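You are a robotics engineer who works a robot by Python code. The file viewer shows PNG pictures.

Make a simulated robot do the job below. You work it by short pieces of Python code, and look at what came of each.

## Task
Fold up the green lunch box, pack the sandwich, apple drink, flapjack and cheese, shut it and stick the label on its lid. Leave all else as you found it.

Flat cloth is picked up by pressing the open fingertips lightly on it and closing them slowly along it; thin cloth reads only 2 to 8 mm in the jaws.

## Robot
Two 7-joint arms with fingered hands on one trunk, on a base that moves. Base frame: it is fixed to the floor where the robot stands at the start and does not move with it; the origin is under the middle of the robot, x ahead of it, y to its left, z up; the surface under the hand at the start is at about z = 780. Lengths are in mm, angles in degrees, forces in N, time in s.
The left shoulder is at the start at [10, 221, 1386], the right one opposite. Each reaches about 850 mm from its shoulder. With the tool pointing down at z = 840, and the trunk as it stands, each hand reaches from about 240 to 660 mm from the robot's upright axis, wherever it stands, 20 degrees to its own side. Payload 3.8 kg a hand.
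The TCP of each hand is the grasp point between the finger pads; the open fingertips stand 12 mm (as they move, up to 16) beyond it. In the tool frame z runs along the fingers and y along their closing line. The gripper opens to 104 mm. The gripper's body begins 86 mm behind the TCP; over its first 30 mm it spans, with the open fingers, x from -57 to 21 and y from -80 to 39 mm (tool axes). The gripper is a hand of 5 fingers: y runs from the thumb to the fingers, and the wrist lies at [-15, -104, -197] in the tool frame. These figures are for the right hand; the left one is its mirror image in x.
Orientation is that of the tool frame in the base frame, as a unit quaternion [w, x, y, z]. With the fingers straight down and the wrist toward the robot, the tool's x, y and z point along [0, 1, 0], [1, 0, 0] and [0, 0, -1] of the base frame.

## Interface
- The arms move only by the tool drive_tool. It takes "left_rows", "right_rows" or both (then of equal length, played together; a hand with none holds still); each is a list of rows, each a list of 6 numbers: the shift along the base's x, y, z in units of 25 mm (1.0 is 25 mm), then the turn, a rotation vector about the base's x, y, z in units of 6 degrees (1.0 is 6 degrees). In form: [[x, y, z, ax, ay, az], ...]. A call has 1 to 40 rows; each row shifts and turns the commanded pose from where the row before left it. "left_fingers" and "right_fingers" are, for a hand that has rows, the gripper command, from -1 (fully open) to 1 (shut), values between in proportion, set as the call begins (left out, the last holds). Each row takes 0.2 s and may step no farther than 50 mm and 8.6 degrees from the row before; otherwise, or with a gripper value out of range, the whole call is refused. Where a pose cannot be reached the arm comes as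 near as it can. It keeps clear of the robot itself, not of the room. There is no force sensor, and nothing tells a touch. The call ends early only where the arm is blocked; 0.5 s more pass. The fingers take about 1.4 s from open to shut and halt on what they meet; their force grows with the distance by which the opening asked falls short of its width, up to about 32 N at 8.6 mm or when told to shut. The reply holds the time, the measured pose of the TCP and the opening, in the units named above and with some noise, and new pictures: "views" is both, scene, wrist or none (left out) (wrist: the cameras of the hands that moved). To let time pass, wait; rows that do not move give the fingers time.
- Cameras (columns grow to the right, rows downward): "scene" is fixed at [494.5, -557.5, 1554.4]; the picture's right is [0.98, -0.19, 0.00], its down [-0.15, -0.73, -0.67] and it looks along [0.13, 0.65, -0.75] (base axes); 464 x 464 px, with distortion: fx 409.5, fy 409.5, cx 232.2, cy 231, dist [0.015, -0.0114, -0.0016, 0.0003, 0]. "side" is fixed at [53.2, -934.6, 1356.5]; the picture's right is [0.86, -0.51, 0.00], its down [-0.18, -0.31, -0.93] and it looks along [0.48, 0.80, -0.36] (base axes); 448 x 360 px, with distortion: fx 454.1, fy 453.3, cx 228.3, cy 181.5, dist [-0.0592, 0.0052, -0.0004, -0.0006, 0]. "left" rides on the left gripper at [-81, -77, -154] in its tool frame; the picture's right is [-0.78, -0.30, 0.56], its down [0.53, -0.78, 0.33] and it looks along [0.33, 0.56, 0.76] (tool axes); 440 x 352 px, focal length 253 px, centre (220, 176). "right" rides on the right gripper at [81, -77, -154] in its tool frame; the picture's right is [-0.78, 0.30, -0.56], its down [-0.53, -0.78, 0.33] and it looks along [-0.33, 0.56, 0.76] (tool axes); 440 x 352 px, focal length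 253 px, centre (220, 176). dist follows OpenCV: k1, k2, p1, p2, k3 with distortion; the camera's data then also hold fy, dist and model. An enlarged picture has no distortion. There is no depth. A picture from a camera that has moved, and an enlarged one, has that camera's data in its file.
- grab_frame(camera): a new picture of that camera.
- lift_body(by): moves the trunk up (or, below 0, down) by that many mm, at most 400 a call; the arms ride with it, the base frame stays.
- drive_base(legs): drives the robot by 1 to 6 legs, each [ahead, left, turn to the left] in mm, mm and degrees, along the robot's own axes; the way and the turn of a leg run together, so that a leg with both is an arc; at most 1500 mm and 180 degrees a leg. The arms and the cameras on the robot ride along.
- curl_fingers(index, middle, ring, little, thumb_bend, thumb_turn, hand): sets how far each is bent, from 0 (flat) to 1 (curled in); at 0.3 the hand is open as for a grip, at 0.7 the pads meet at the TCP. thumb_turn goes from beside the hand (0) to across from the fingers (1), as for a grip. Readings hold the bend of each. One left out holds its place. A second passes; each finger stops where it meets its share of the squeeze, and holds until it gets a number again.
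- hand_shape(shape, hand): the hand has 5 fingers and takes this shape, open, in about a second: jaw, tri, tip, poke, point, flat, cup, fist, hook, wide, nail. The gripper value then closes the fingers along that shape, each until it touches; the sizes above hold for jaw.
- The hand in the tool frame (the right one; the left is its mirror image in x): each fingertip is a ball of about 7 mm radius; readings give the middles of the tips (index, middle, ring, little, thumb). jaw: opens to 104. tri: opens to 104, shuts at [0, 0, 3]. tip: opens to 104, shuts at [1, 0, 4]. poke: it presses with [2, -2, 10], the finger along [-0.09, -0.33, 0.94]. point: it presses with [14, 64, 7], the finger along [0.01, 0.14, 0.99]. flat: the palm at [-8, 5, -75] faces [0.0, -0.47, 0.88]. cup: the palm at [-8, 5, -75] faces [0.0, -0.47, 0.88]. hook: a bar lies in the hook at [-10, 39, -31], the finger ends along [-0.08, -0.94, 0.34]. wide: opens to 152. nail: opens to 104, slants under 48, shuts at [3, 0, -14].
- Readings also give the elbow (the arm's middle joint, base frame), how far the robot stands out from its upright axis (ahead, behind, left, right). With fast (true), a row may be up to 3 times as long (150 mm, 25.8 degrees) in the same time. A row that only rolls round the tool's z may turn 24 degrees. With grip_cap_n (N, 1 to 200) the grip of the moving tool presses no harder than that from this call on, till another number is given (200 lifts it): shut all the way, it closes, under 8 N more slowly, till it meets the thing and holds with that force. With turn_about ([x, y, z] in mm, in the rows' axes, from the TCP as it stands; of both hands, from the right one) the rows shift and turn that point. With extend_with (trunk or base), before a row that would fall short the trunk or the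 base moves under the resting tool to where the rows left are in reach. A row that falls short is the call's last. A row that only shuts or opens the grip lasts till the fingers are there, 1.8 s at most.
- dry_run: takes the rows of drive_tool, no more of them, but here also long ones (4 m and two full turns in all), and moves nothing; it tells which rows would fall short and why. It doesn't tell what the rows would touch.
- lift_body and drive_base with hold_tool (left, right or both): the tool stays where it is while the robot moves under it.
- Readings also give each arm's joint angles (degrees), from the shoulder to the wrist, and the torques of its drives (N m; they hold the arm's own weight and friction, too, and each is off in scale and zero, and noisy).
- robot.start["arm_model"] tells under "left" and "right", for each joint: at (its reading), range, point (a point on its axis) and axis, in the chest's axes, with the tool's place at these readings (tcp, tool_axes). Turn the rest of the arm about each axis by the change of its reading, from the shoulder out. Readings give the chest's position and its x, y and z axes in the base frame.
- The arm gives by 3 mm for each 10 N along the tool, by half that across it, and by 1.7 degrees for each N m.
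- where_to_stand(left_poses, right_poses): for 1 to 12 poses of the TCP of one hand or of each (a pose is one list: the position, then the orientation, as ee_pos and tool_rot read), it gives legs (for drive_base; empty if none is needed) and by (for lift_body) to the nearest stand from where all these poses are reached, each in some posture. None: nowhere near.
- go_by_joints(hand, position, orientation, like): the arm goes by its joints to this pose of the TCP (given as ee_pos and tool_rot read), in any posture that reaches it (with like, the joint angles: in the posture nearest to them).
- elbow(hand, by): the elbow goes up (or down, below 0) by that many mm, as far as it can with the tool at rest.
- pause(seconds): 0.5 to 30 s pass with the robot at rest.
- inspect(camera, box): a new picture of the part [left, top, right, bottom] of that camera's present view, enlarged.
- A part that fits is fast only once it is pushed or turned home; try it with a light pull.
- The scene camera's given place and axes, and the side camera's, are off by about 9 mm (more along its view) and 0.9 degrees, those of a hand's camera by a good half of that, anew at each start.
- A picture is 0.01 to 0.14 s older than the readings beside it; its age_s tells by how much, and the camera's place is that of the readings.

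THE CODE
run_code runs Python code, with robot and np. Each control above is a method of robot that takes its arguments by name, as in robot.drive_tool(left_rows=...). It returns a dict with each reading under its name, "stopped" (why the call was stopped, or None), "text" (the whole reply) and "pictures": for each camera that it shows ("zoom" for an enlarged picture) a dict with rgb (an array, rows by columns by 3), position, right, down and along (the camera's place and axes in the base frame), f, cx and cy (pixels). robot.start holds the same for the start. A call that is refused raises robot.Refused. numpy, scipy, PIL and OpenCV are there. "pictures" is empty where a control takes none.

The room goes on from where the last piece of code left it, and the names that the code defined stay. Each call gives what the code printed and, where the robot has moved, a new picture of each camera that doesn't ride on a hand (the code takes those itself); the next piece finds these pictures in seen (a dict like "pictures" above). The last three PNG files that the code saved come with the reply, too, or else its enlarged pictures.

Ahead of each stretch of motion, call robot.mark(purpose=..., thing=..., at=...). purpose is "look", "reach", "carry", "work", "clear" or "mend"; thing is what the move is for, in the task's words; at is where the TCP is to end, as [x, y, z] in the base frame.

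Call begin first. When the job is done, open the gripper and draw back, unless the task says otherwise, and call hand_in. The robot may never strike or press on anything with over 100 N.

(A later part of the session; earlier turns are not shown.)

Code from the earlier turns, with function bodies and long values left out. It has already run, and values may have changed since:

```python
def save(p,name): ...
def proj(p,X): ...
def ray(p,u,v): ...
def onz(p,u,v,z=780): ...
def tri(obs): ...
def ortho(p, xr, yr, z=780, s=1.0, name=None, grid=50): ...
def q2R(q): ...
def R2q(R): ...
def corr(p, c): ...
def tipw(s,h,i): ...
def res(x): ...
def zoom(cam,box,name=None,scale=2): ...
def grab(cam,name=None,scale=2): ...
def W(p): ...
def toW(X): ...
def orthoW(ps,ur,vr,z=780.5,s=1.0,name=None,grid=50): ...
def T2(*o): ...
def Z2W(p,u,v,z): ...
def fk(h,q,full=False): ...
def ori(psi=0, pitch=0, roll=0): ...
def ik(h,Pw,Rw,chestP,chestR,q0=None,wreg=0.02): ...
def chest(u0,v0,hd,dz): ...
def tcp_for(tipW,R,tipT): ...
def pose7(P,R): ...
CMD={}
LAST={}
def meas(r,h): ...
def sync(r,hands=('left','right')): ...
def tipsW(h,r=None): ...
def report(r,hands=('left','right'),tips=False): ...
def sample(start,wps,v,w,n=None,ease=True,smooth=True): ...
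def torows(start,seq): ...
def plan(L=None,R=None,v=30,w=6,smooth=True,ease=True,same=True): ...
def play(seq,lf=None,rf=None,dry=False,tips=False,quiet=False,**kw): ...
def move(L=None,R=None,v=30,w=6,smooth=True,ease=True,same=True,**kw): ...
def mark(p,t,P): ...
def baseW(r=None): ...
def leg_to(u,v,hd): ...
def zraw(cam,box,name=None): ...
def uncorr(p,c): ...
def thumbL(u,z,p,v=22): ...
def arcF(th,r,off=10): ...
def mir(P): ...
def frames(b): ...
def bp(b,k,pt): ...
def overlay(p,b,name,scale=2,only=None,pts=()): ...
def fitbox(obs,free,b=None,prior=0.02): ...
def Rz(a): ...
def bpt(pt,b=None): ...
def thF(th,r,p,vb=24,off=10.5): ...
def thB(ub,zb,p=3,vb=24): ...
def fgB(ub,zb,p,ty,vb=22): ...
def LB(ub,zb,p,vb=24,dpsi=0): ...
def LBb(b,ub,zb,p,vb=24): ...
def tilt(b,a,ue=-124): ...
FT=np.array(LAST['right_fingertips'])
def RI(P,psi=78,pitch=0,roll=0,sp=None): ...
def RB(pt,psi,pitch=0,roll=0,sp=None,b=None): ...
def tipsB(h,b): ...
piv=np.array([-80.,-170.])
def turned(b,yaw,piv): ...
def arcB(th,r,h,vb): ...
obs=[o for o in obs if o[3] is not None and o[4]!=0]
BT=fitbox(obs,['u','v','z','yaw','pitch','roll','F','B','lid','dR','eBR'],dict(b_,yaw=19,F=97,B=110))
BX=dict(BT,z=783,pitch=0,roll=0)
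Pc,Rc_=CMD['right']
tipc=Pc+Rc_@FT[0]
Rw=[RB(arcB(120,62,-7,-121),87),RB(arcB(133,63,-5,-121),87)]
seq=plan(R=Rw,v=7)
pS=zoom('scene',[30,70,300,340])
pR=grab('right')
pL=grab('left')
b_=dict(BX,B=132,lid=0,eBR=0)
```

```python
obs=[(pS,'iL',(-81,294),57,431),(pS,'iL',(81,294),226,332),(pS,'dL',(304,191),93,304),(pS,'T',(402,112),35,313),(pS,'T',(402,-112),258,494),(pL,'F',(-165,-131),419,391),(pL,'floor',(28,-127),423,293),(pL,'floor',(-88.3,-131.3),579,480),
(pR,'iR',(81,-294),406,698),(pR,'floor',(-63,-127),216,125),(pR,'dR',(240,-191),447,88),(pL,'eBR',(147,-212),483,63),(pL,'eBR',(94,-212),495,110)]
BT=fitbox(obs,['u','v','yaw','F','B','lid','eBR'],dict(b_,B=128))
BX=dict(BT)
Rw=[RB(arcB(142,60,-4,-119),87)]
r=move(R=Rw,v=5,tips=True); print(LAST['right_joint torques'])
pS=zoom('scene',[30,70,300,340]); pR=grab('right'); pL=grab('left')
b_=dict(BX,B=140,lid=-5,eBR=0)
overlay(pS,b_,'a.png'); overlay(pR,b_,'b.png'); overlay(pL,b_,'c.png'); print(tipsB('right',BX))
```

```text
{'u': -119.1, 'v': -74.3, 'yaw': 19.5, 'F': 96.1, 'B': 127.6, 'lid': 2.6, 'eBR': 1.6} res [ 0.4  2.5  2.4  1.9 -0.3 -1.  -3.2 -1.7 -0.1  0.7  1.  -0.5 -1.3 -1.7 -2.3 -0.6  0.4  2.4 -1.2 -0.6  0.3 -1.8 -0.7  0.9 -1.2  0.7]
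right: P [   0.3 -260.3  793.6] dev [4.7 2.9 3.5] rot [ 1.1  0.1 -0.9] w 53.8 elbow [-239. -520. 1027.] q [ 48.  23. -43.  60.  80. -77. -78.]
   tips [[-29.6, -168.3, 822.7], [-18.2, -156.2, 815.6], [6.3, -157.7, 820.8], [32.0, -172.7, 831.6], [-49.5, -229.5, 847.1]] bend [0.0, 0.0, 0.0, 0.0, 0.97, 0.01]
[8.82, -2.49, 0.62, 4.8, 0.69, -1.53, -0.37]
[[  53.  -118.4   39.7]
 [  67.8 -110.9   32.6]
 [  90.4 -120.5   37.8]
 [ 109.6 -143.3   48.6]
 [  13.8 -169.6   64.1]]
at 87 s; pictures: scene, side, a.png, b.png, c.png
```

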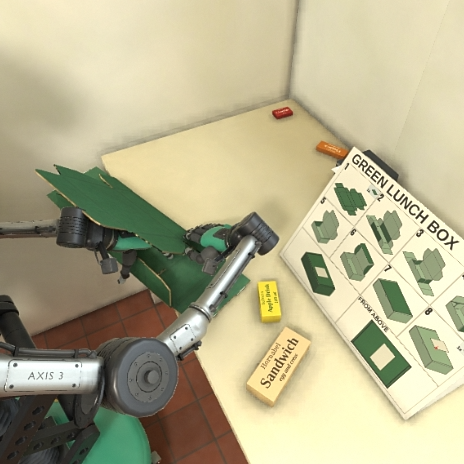

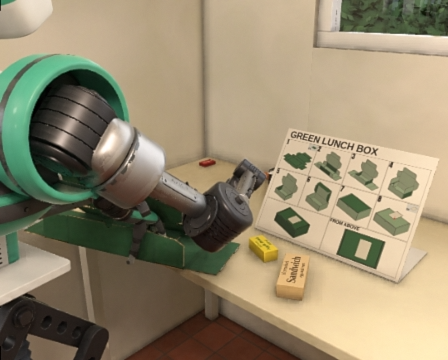

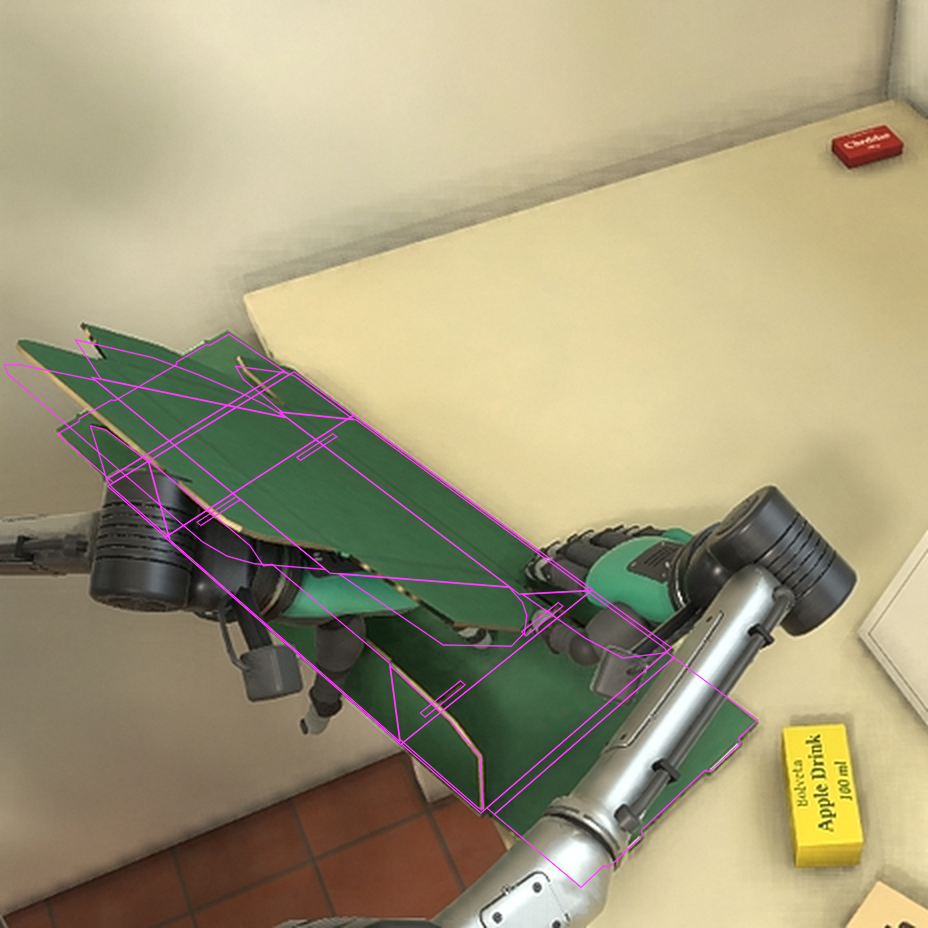

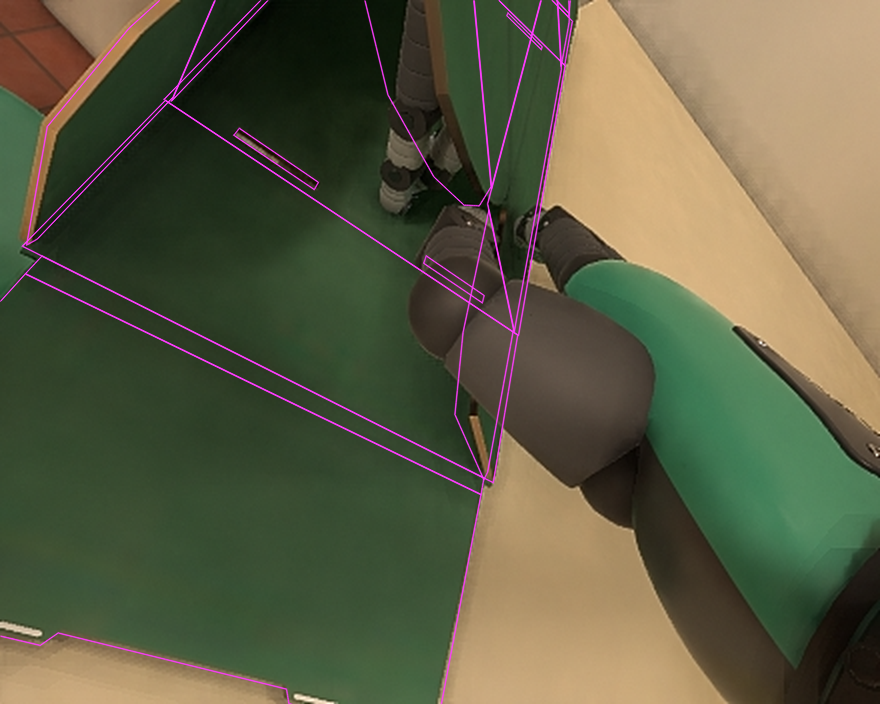

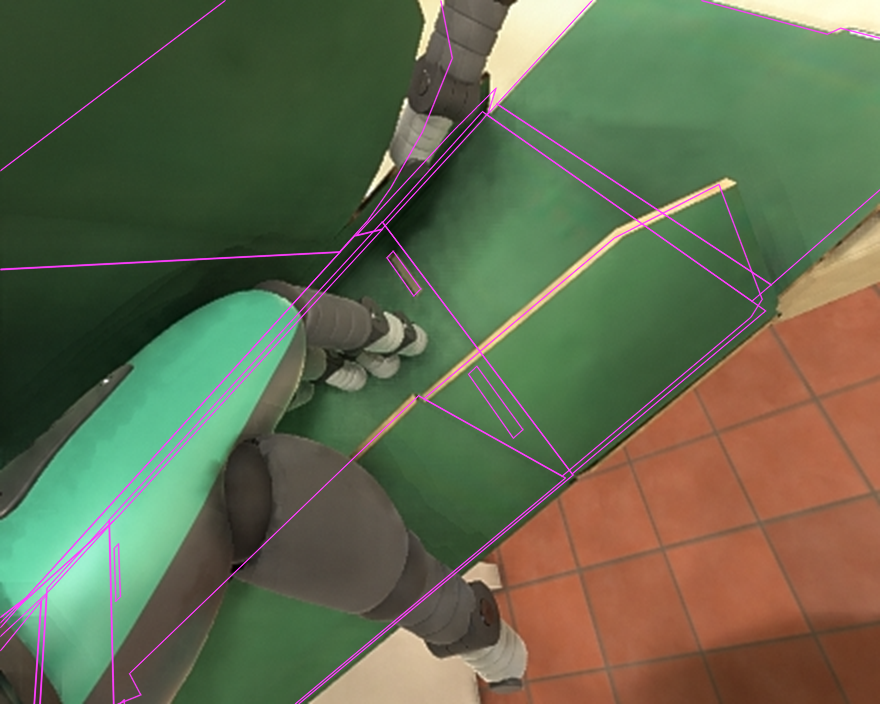

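```python
Rw=[RB(arcB(153,62,-5,-119),87)]
r=move(R=Rw,v=5,tips=True); print(LAST['right_joint torques'])
pS=zoom('scene',[30,70,300,340]); pR=grab('right'); pL=grab('left')
b_=dict(BX,B=140,lid=-8,eBR=0)
overlay(pS,b_,'a.png'); overlay(pR,b_,'b.png'); print(tipsB('right',BX))
```

```text
right: P [  -6.2 -264.2  787.3] dev [5.5 1.7 7.3] rot [ 2.1  0.4 -1.8] w 56.3 elbow [-248. -526. 1021.] q [ 46.  24. -42.  62.  80. -76. -78.]
   tips [[-32.3, -169.9, 820.6], [-20.4, -158.5, 811.4], [1.4, -162.1, 816.1], [27.0, -177.7, 826.5], [-55.2, -233.5, 841.6]] bend [0.0, 0.0, 0.0, 0.0, 0.97, 0.01]
[4.91, -2.01, -2.14, 4.5, 0.24, -2.78, -0.64]
[[  49.9 -119.1   37.6]
 [  64.9 -112.4   28.4]
 [  84.3 -123.    33.1]
 [ 103.2 -146.2   43.5]
 [   7.1 -171.4   58.6]]
at 89 s; pictures: scene, side, a.png, b.png
```

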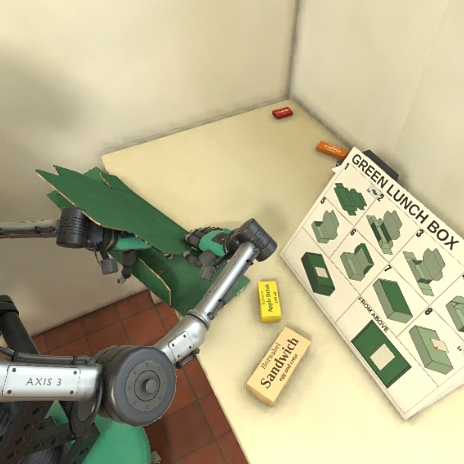

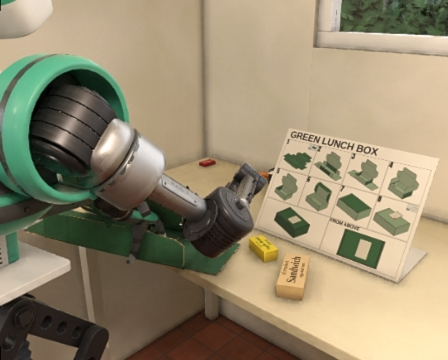

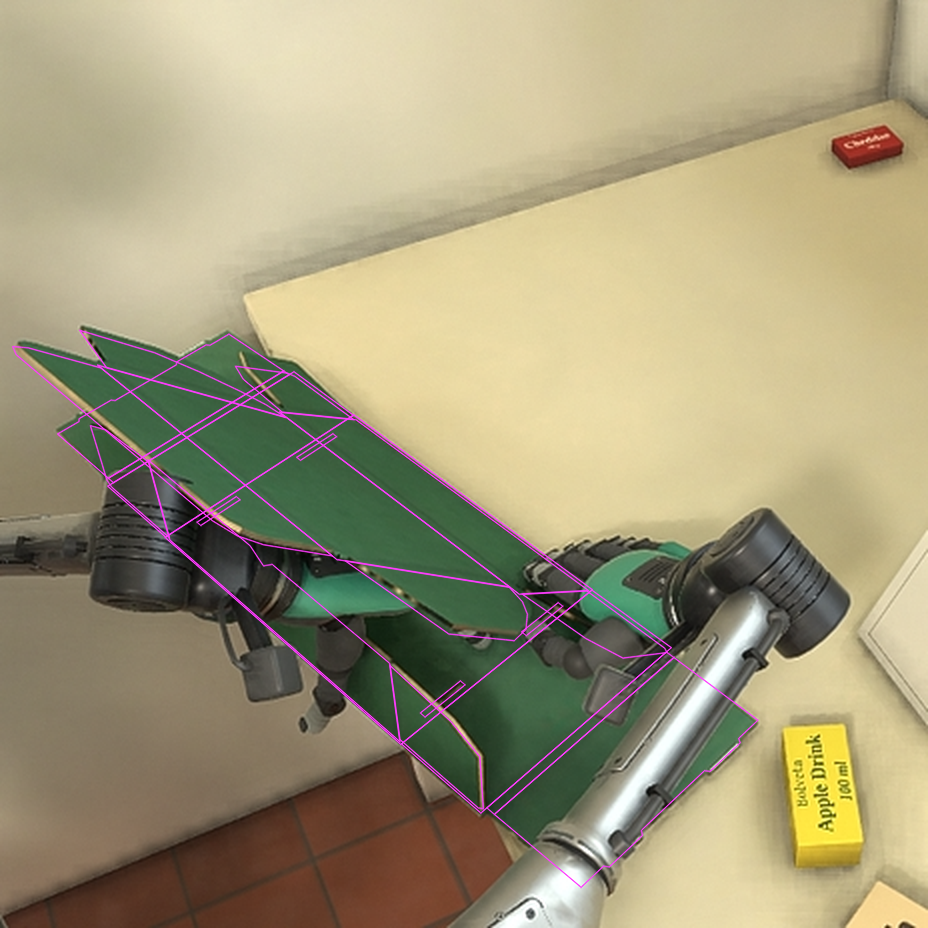

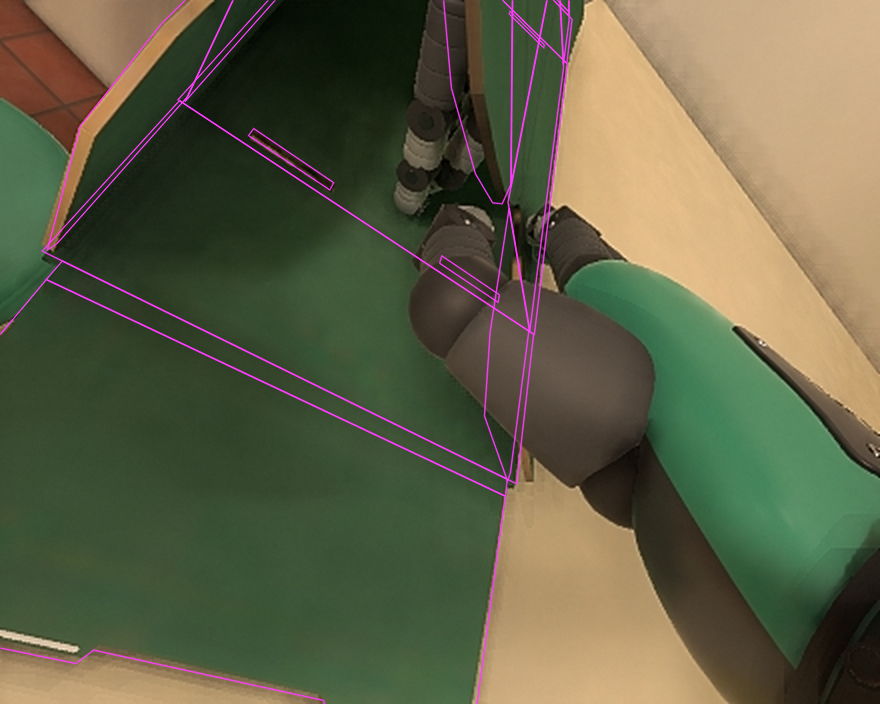

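```python
Rw=[RB(arcB(128,58,1,-121),86),RB(arcB(105,58,6,-124),84),RB(arcB(84,58,10,-128),80),RB(arcB(66,58,17,-135),76),RB((130,-200,52),72,sp=20),RI([80,-285,835],85,-10,sp=22)]
seq=plan(R=Rw,v=13); play(seq,dry=True)
mark('clear','back wall of the lunch box',Rw[-1][0])
r=play(seq,tips=True)
pS=zoom('scene',[30,60,310,340]); pR=grab('right'); pL=grab('left')
b_=dict(BX,B=72,lid=0,eBR=0)
overlay(pS,b_,'a.png'); overlay(pR,b_,'b.png'); overlay(pL,b_,'c.png')
```

```text
16 rows; every row is in reach
right: P [  84.9 -383.5  825. ] dev [ 1.2  2.  -2.5] rot [-0.2 -0.   0.4] w 50.0 elbow [-220. -546. 1073.] q [ 58.  29. -43.  50.  74. -77. -68.]
   tips [[80.5, -283.8, 834.2], [105.2, -276.7, 825.7], [126.3, -285.8, 832.5], [145.5, -306.3, 847.2], [48.9, -328.1, 869.5]] bend [0.0, 0.0, 0.0, 0.0, 0.97, 0.01]
at 93 s; pictures: scene, side, a.png, b.png, c.png
```

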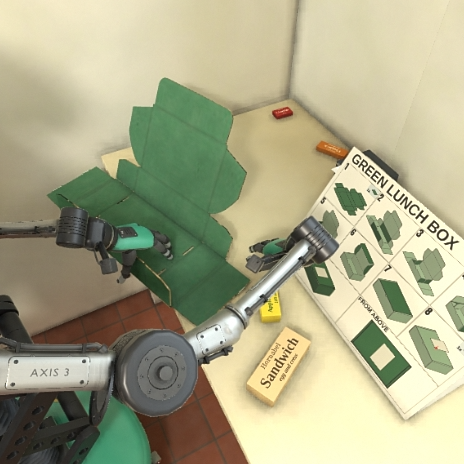

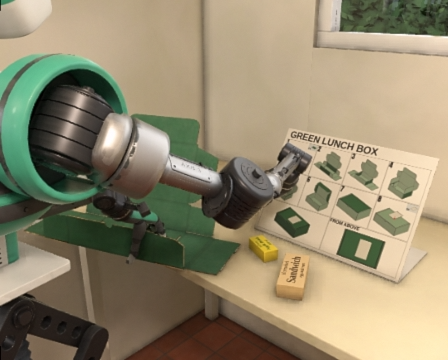

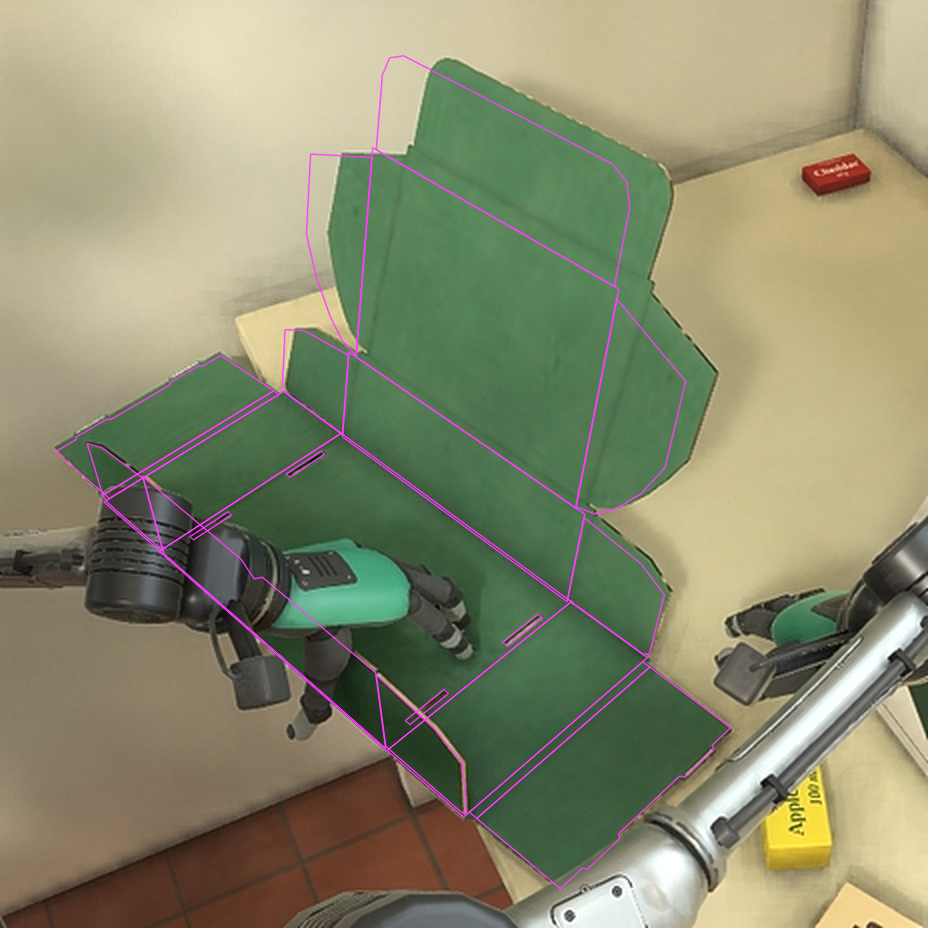

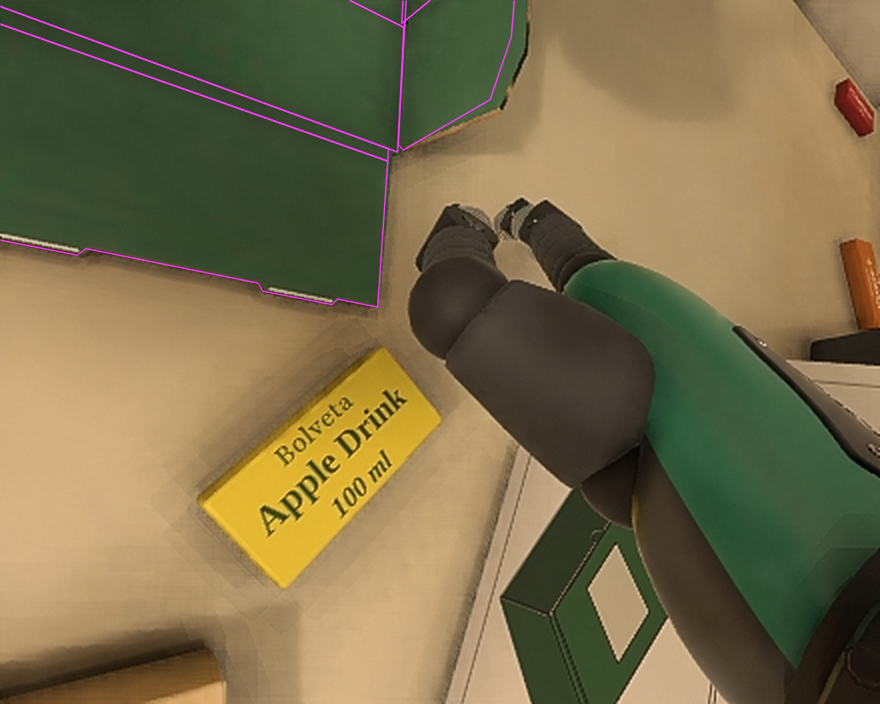

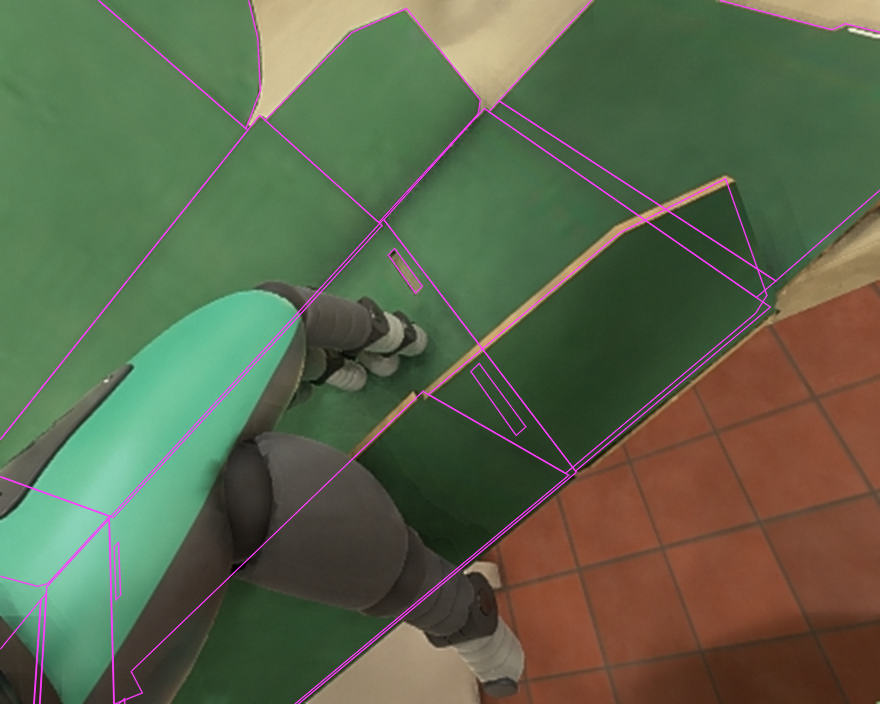

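```python
obs=[(pS,'T',(402,112),434,62),(pS,'lid',(335,122),409,146),(pS,'lid',(335,-122),653,281),(pS,'dR',(304,-191),717,372),(pS,'dL',(304,191),343,153),(pS,'B',(166,131),357,350),(pS,'eBL',(147,212),295,330),(pS,'iL',(-81,294),56,449),(pS,'iL',(81,294),220,353),(pS,'iR',(81,-294),731,730),(pS,'iR',(-81,-294),560,887),(pR,'eBR',(147,-212),501,108),(pR,'eBR',(158,-187),527,48),(pL,'eBR',(147,-212),406,10),(pL,'lid',(167,-123),248,127)]
BX=fitbox(obs,['u','v','yaw','B','lid','eBR','eBL','dR'],dict(b_,B=67))
def LW(pt,psi=0,pitch=0,sp=None,b=None,roll=0):
    b=b or BX; t=(bpt(pt,b),ori(psi+b['yaw'],pitch,roll)); return t+(sp,) if sp else t
print(tipsB('left',BX))
Lw=[LW((-62,-92,40),-11,sp=14),LW((-58,-70,100),-10),LW((-20,20,112),-8),LW((8,68,70),-8),LW((20,75,22),-8,sp=18)]
mark('reach','back wall of the lunch box',Lw[-1][0])
move(L=Lw[:2],v=26,quiet=True)
r=move(L=Lw[2:],v=28,lf=-0.45,tips=True)
P0,R0=CMD['left']
mark('carry','green lunch box',P0+[88,0,0])
r=move(L=[(P0+[55,0,0],ori(2))],v=14,tips=True)
pS=zoom('scene',[50,60,330,340]); pR=grab('right')
bn=dict(turned(BX,7,piv),F=80)
overlay(pS,bn,'a.png'); overlay(pR,bn,'b.png')
```

```text
{'u': -119.2, 'v': -74.0, 'yaw': 19.5, 'B': 65.4, 'lid': -1.6, 'eBR': -0.7, 'eBL': -1.9, 'dR': 0.1} res [ 1.9 -3.3 -0.5 -0.7 -0.7  0.9 -0.  -0.  -1.2 -1.1  0.7 -0.3 -0.2 -2.  -0.4  1.9  0.8  1.9 -0.5 -1.6 -0.2  1.  -0.5  0.6 -2.2  0.9 -1.   0.3  0.5 -0.8]
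[[   1.7 -114.     7.1]
 [   5.3  -96.6    6.2]
 [   9.2  -81.7   10.5]
 [   7.1  -63.9   28.1]
 [-116.7  -83.     7.8]]
left: P [-124.5    3.4  802.2] dev [ 0.9 -0.  -2.3] rot [-0.1  0.1 -0. ] w 76.3 elbow [-542.   91.  946.] q [  7.  27. -23. 114.   8. -72.  31.]
   tips [[-79.3, 6.9, 798.0], [-82.2, 23.7, 798.1], [-85.9, 38.6, 802.1], [-91.1, 53.1, 814.2], [-168.5, -5.5, 799.4]] bend [0.41, 0.41, 0.41, 0.44, 0.41, 0.99]
left: P [-71.8   3.9 803.3] dev [-1.4  0.5 -1.2] rot [-0.1  0.1  0.2] w 76.0 elbow [-494.   92.  957.] q [ 17.  25. -25. 102.  17. -67.  20.]
   tips [[-26.6, 0.1, 799.1], [-26.7, 17.1, 799.2], [-28.0, 32.5, 803.2], [-30.8, 47.6, 815.3], [-116.6, 2.3, 800.5]] bend [0.41, 0.41, 0.41, 0.44, 0.41, 0.99]
at 99 s; pictures: scene, side, a.png, b.png
```

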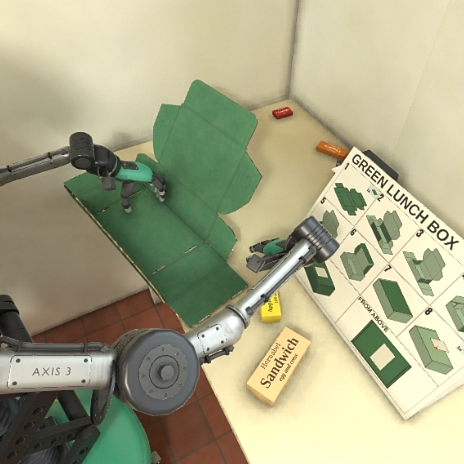

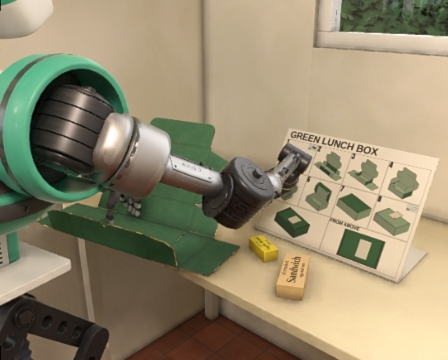

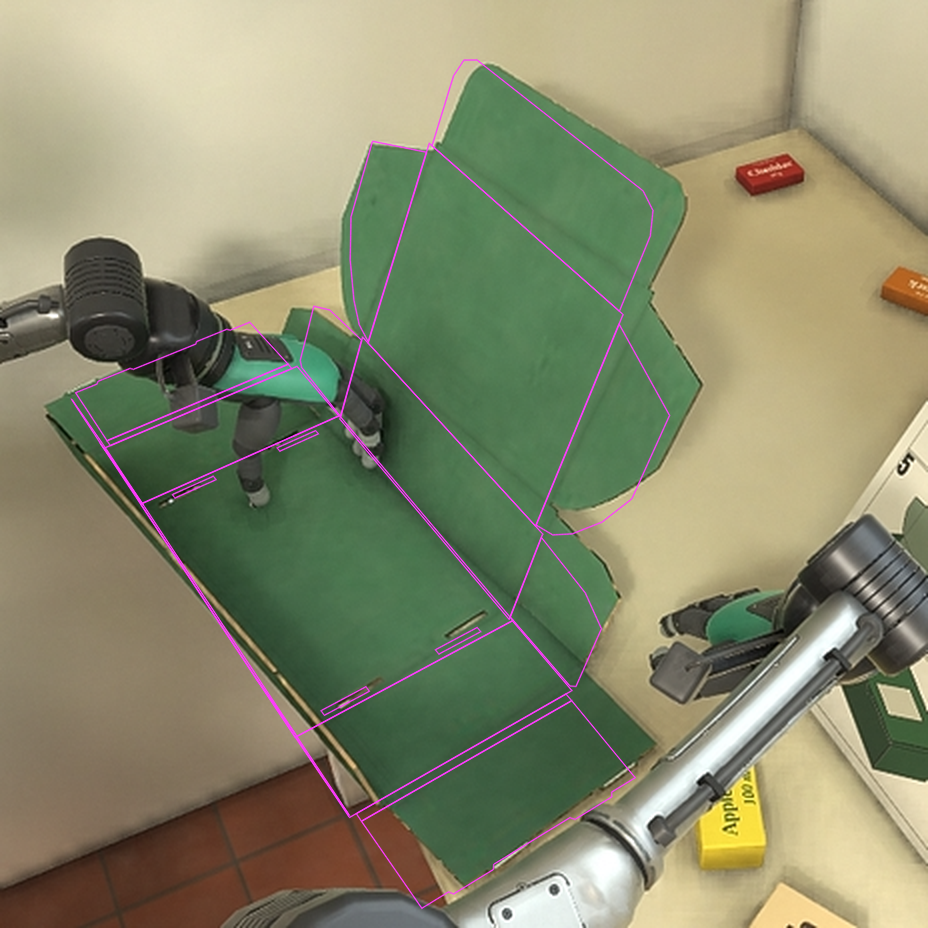

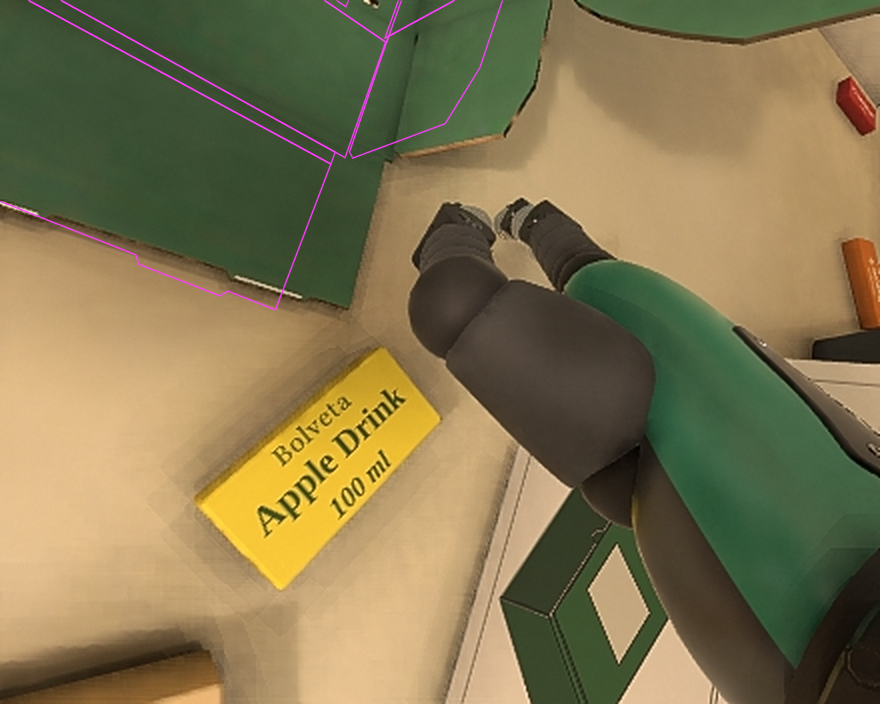

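```python
obs=[(pS,'T',(402,112),476,67),(pS,'lid',(335,122),438,143),(pS,'lid',(335,-122),652,291),(pS,'dR',(304,-191),702,383),(pS,'dL',(304,191),373,142),(pS,'eBL',(147,212),294,308),(pS,'iL',(-81,294),46,410),(pS,'iR',(81,-294),656,749),(pS,'iR',(-81,-294),456,882),(pR,'eBR',(147,-212),502,134),(pR,'eBR',(158,-187),538,66),(pR,'iR',(81,-294),348,307),(pS,'floor',(63,-127),485,613),(pS,'floor',(28,-127),446,637),(pS,'F',(-165,-131),277,671),(pS,'lid',(167,-123),553,506),(pS,'floor',(-63,127),160,507)]
BX=fitbox(obs,['u','v','yaw','B','lid','F'],dict(BX,B=60,yaw=12,u=-105,F=80))
print(tipsB('left',BX))
```

```text
{'u': -98.5, 'v': -63.1, 'yaw': 12.4, 'B': 56.5, 'lid': -1.3, 'F': 80.8} res [ 2.9 -3.6 -0.6 -0.9 -0.2  1.1 -0.5  1.2 -1.4  0.5 -1.2 -0.7 -0.4 -1.3 -0.2 -3.7  3.7  2.8 -0.9 -0.4 -4.3  6.9 -0.9 -0.6 -0.6 -0.2 -0.5  0.4 -0.1 -0.1 -2.9
 -1.5 -0.  -2.3]
[[83.8 46.3 16.1]
 [87.3 62.9 16.2]
 [89.4 78.2 20.2]
 [89.9 93.6 32.3]
 [-3.7 67.8 17.5]]
at 99 s; pictures: none, as the robot has not moved
```

```python
pS=zoom('scene',[50,60,330,340]); pR=grab('right'); pL=grab('left')
overlay(pS,BX,'a.png'); overlay(pR,BX,'b.png'); overlay(pL,BX,'c.png')
```

```text
at 99 s; pictures: a.png, b.png, c.png
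```

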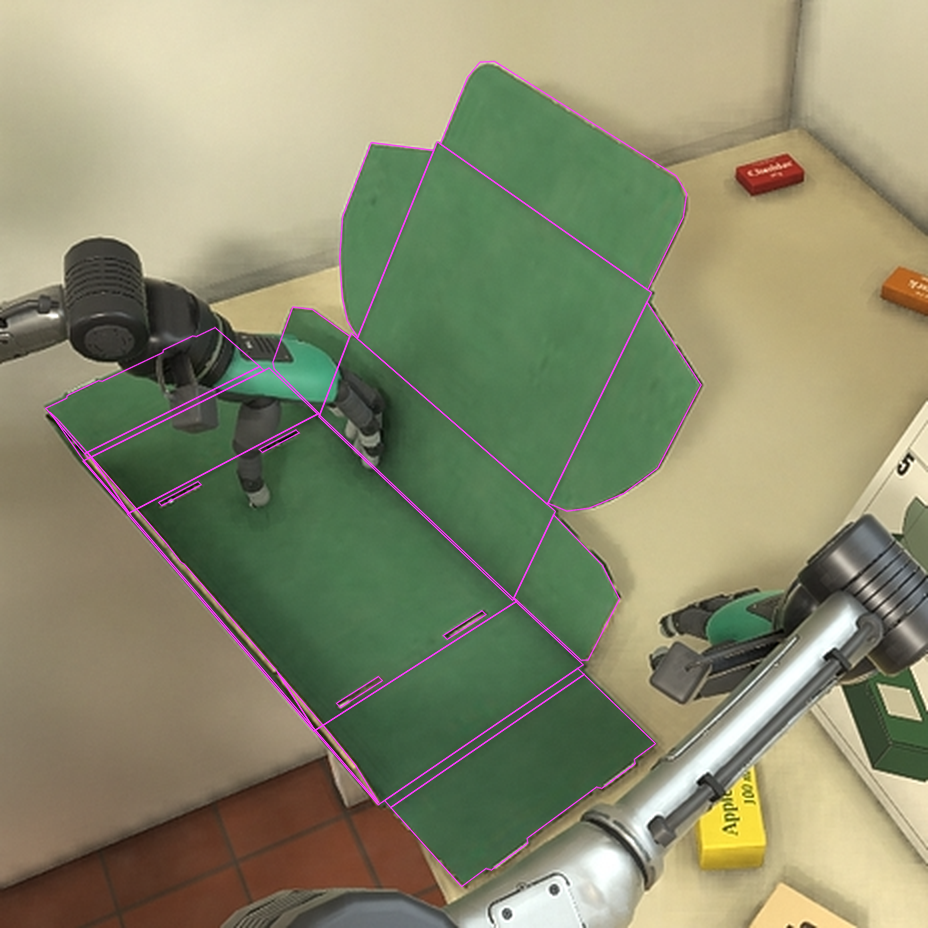

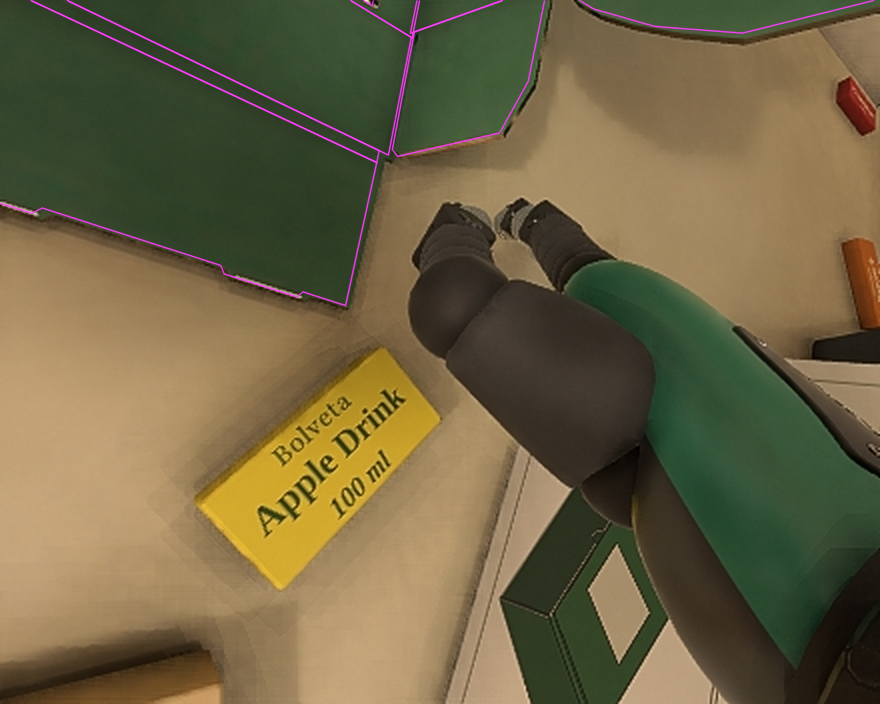

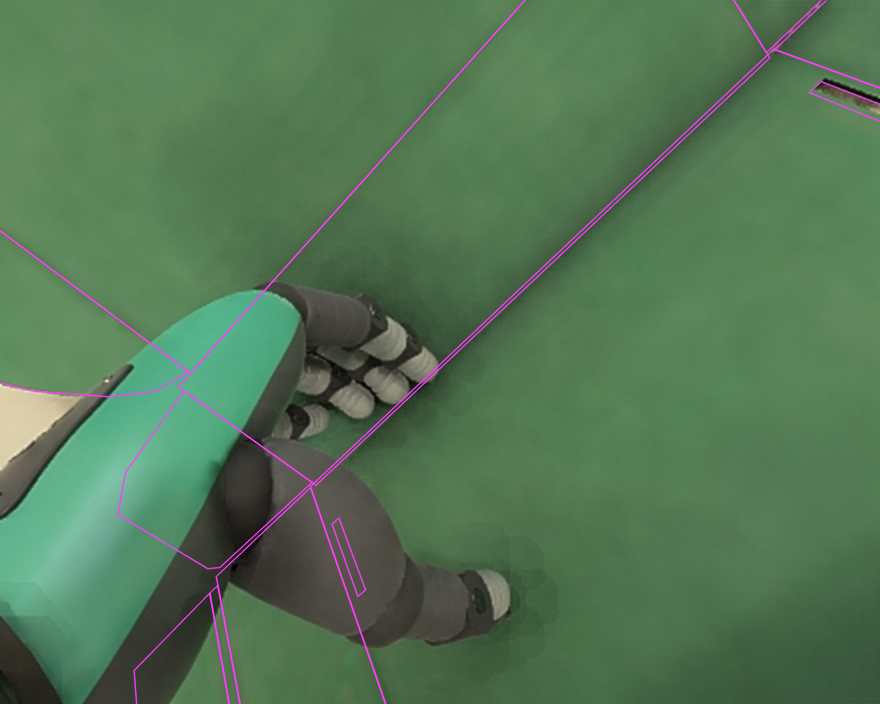

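```python
P0,R0=CMD['left']
Lw=[(P0+[-14,10,-3],ori(6),12),(P0+[-18,42,-6],ori(8),14),(P0+[0,46,-6],ori(6),12),(P0+[44,44,-6],ori(-4),12)]
mark('carry','green lunch box',Lw[-1][0])
r=move(L=Lw,tips=True)
pS=zoom('scene',[50,60,330,340]); pR=grab('right')
bn=dict(BX,u=-73,v=-58,yaw=-3,B=62)
overlay(pS,bn,'a.png'); overlay(pR,bn,'b.png')
```

```text
left: P [-27.5  46.7 797.6] dev [-1.1 -0.6 -0.9] rot [0.2 0.3 0. ] w 75.6 elbow [-454.  106.  974.] q [ 26.  26. -24.  88.  29. -62.   6.]
   tips [[17.0, 38.1, 793.2], [16.7, 55.0, 793.1], [19.0, 70.5, 797.5], [18.0, 85.7, 809.6], [-72.3, 49.9, 794.9]] bend [0.41, 0.41, 0.41, 0.44, 0.41, 0.99]
at 102 s; pictures: scene, side, a.png, b.png
```

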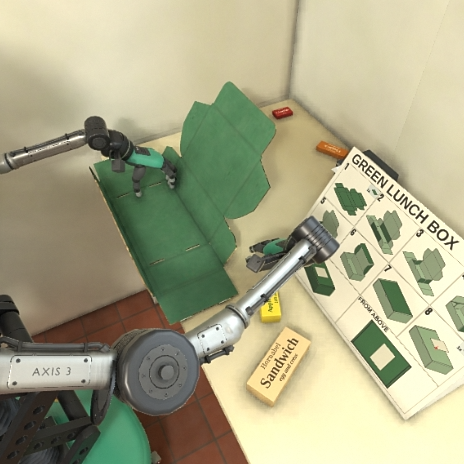

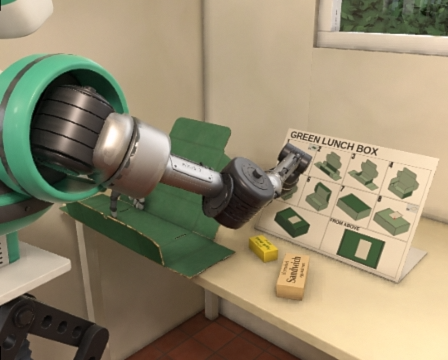

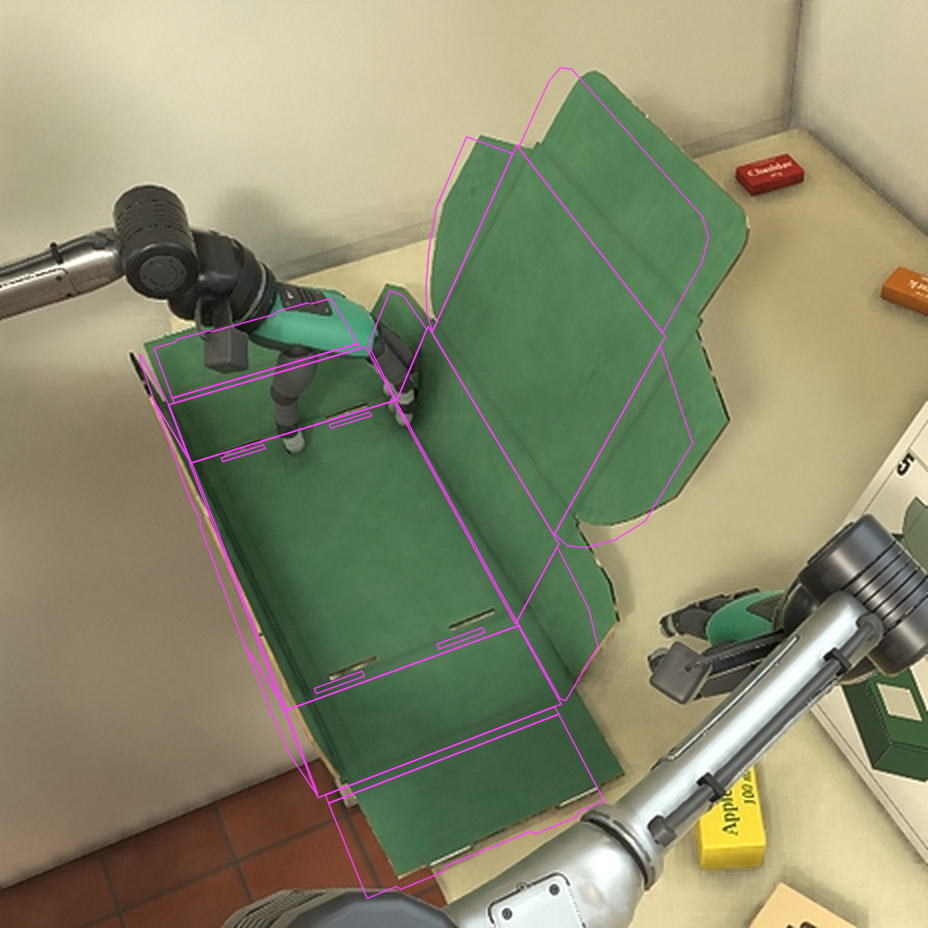

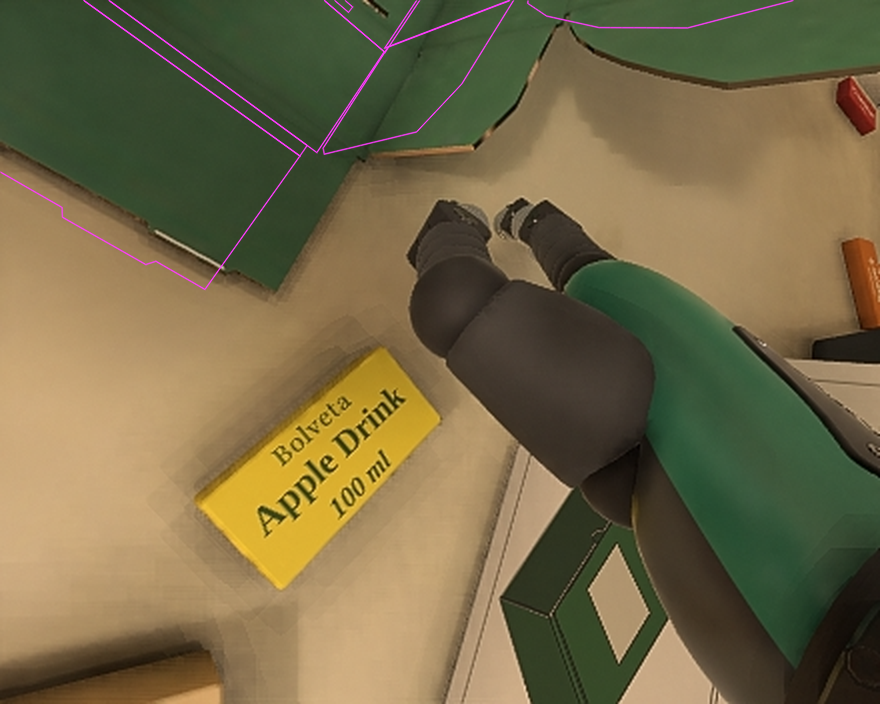

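```python
obs=[(pS,'lid',(335,122),538,143),(pS,'lid',(335,-122),702,320),(pS,'dR',(304,-191),728,418),(pS,'dL',(304,191),481,136),(pS,'eBL',(147,212),387,285),(pS,'iL',(-81,294),146,345),(pS,'iR',(81,-294),623,774),(pS,'iR',(-81,-294),399,877),(pR,'eBR',(147,-212),473,146),(pR,'iR',(81,-294),276,290),(pS,'floor',(63,-127),494,611),(pS,'floor',(28,-127),449,627),(pS,'floor',(-28,-127),376,659),(pS,'lid',(167,-123),577,516)]
BX=fitbox(obs,['u','v','yaw','B','lid'],dict(BX,B=55,yaw=0,u=-66,v=-49))
Lw=[LW((15,88,18),-2,sp=14),LW((-3,76,16),0,sp=10),LW((-3,75,5),0,sp=6)]
mark('reach','floor of the lunch box',Lw[-1][0])
r=move(L=Lw,tips=True)
pS=zoom('scene',[50,60,330,340]); pR=grab('right')
overlay(pS,dict(BX,B=62),'a.png'); overlay(pR,dict(BX,B=62),'b.png')
```

```text
{'u': -65.5, 'v': -48.3, 'yaw': -0.2, 'B': 54.0, 'lid': 0.4} res [ 0.1 -1.2 -0.6  0.1  1.2  1.5  0.4 -1.6  1.2 -1.4 -1.6  1.5  0.9 -1.2 -1.5 -0.3 -0.2  1.5 -0.9 -0.  -0.3  0.1  0.5  1.4  0.9 -0.6 -1.8 -0.9]
left: P [-67.4  26.8 793.5] dev [0.9 0.1 6. ] rot [ 0.  -0.4 -0. ] w 75.4 elbow [-493.  104.  961.] q [ 18.  28. -24.  99.  22. -63.  16.]
   tips [[-22.4, 21.2, 789.7], [-23.5, 37.8, 789.8], [-22.5, 53.6, 793.8], [-24.7, 68.8, 805.9], [-114.6, 26.9, 789.9]] bend [0.41, 0.42, 0.41, 0.44, 0.4, 0.99]
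at 104 s; pictures: scene, side, a.png, b.png
```

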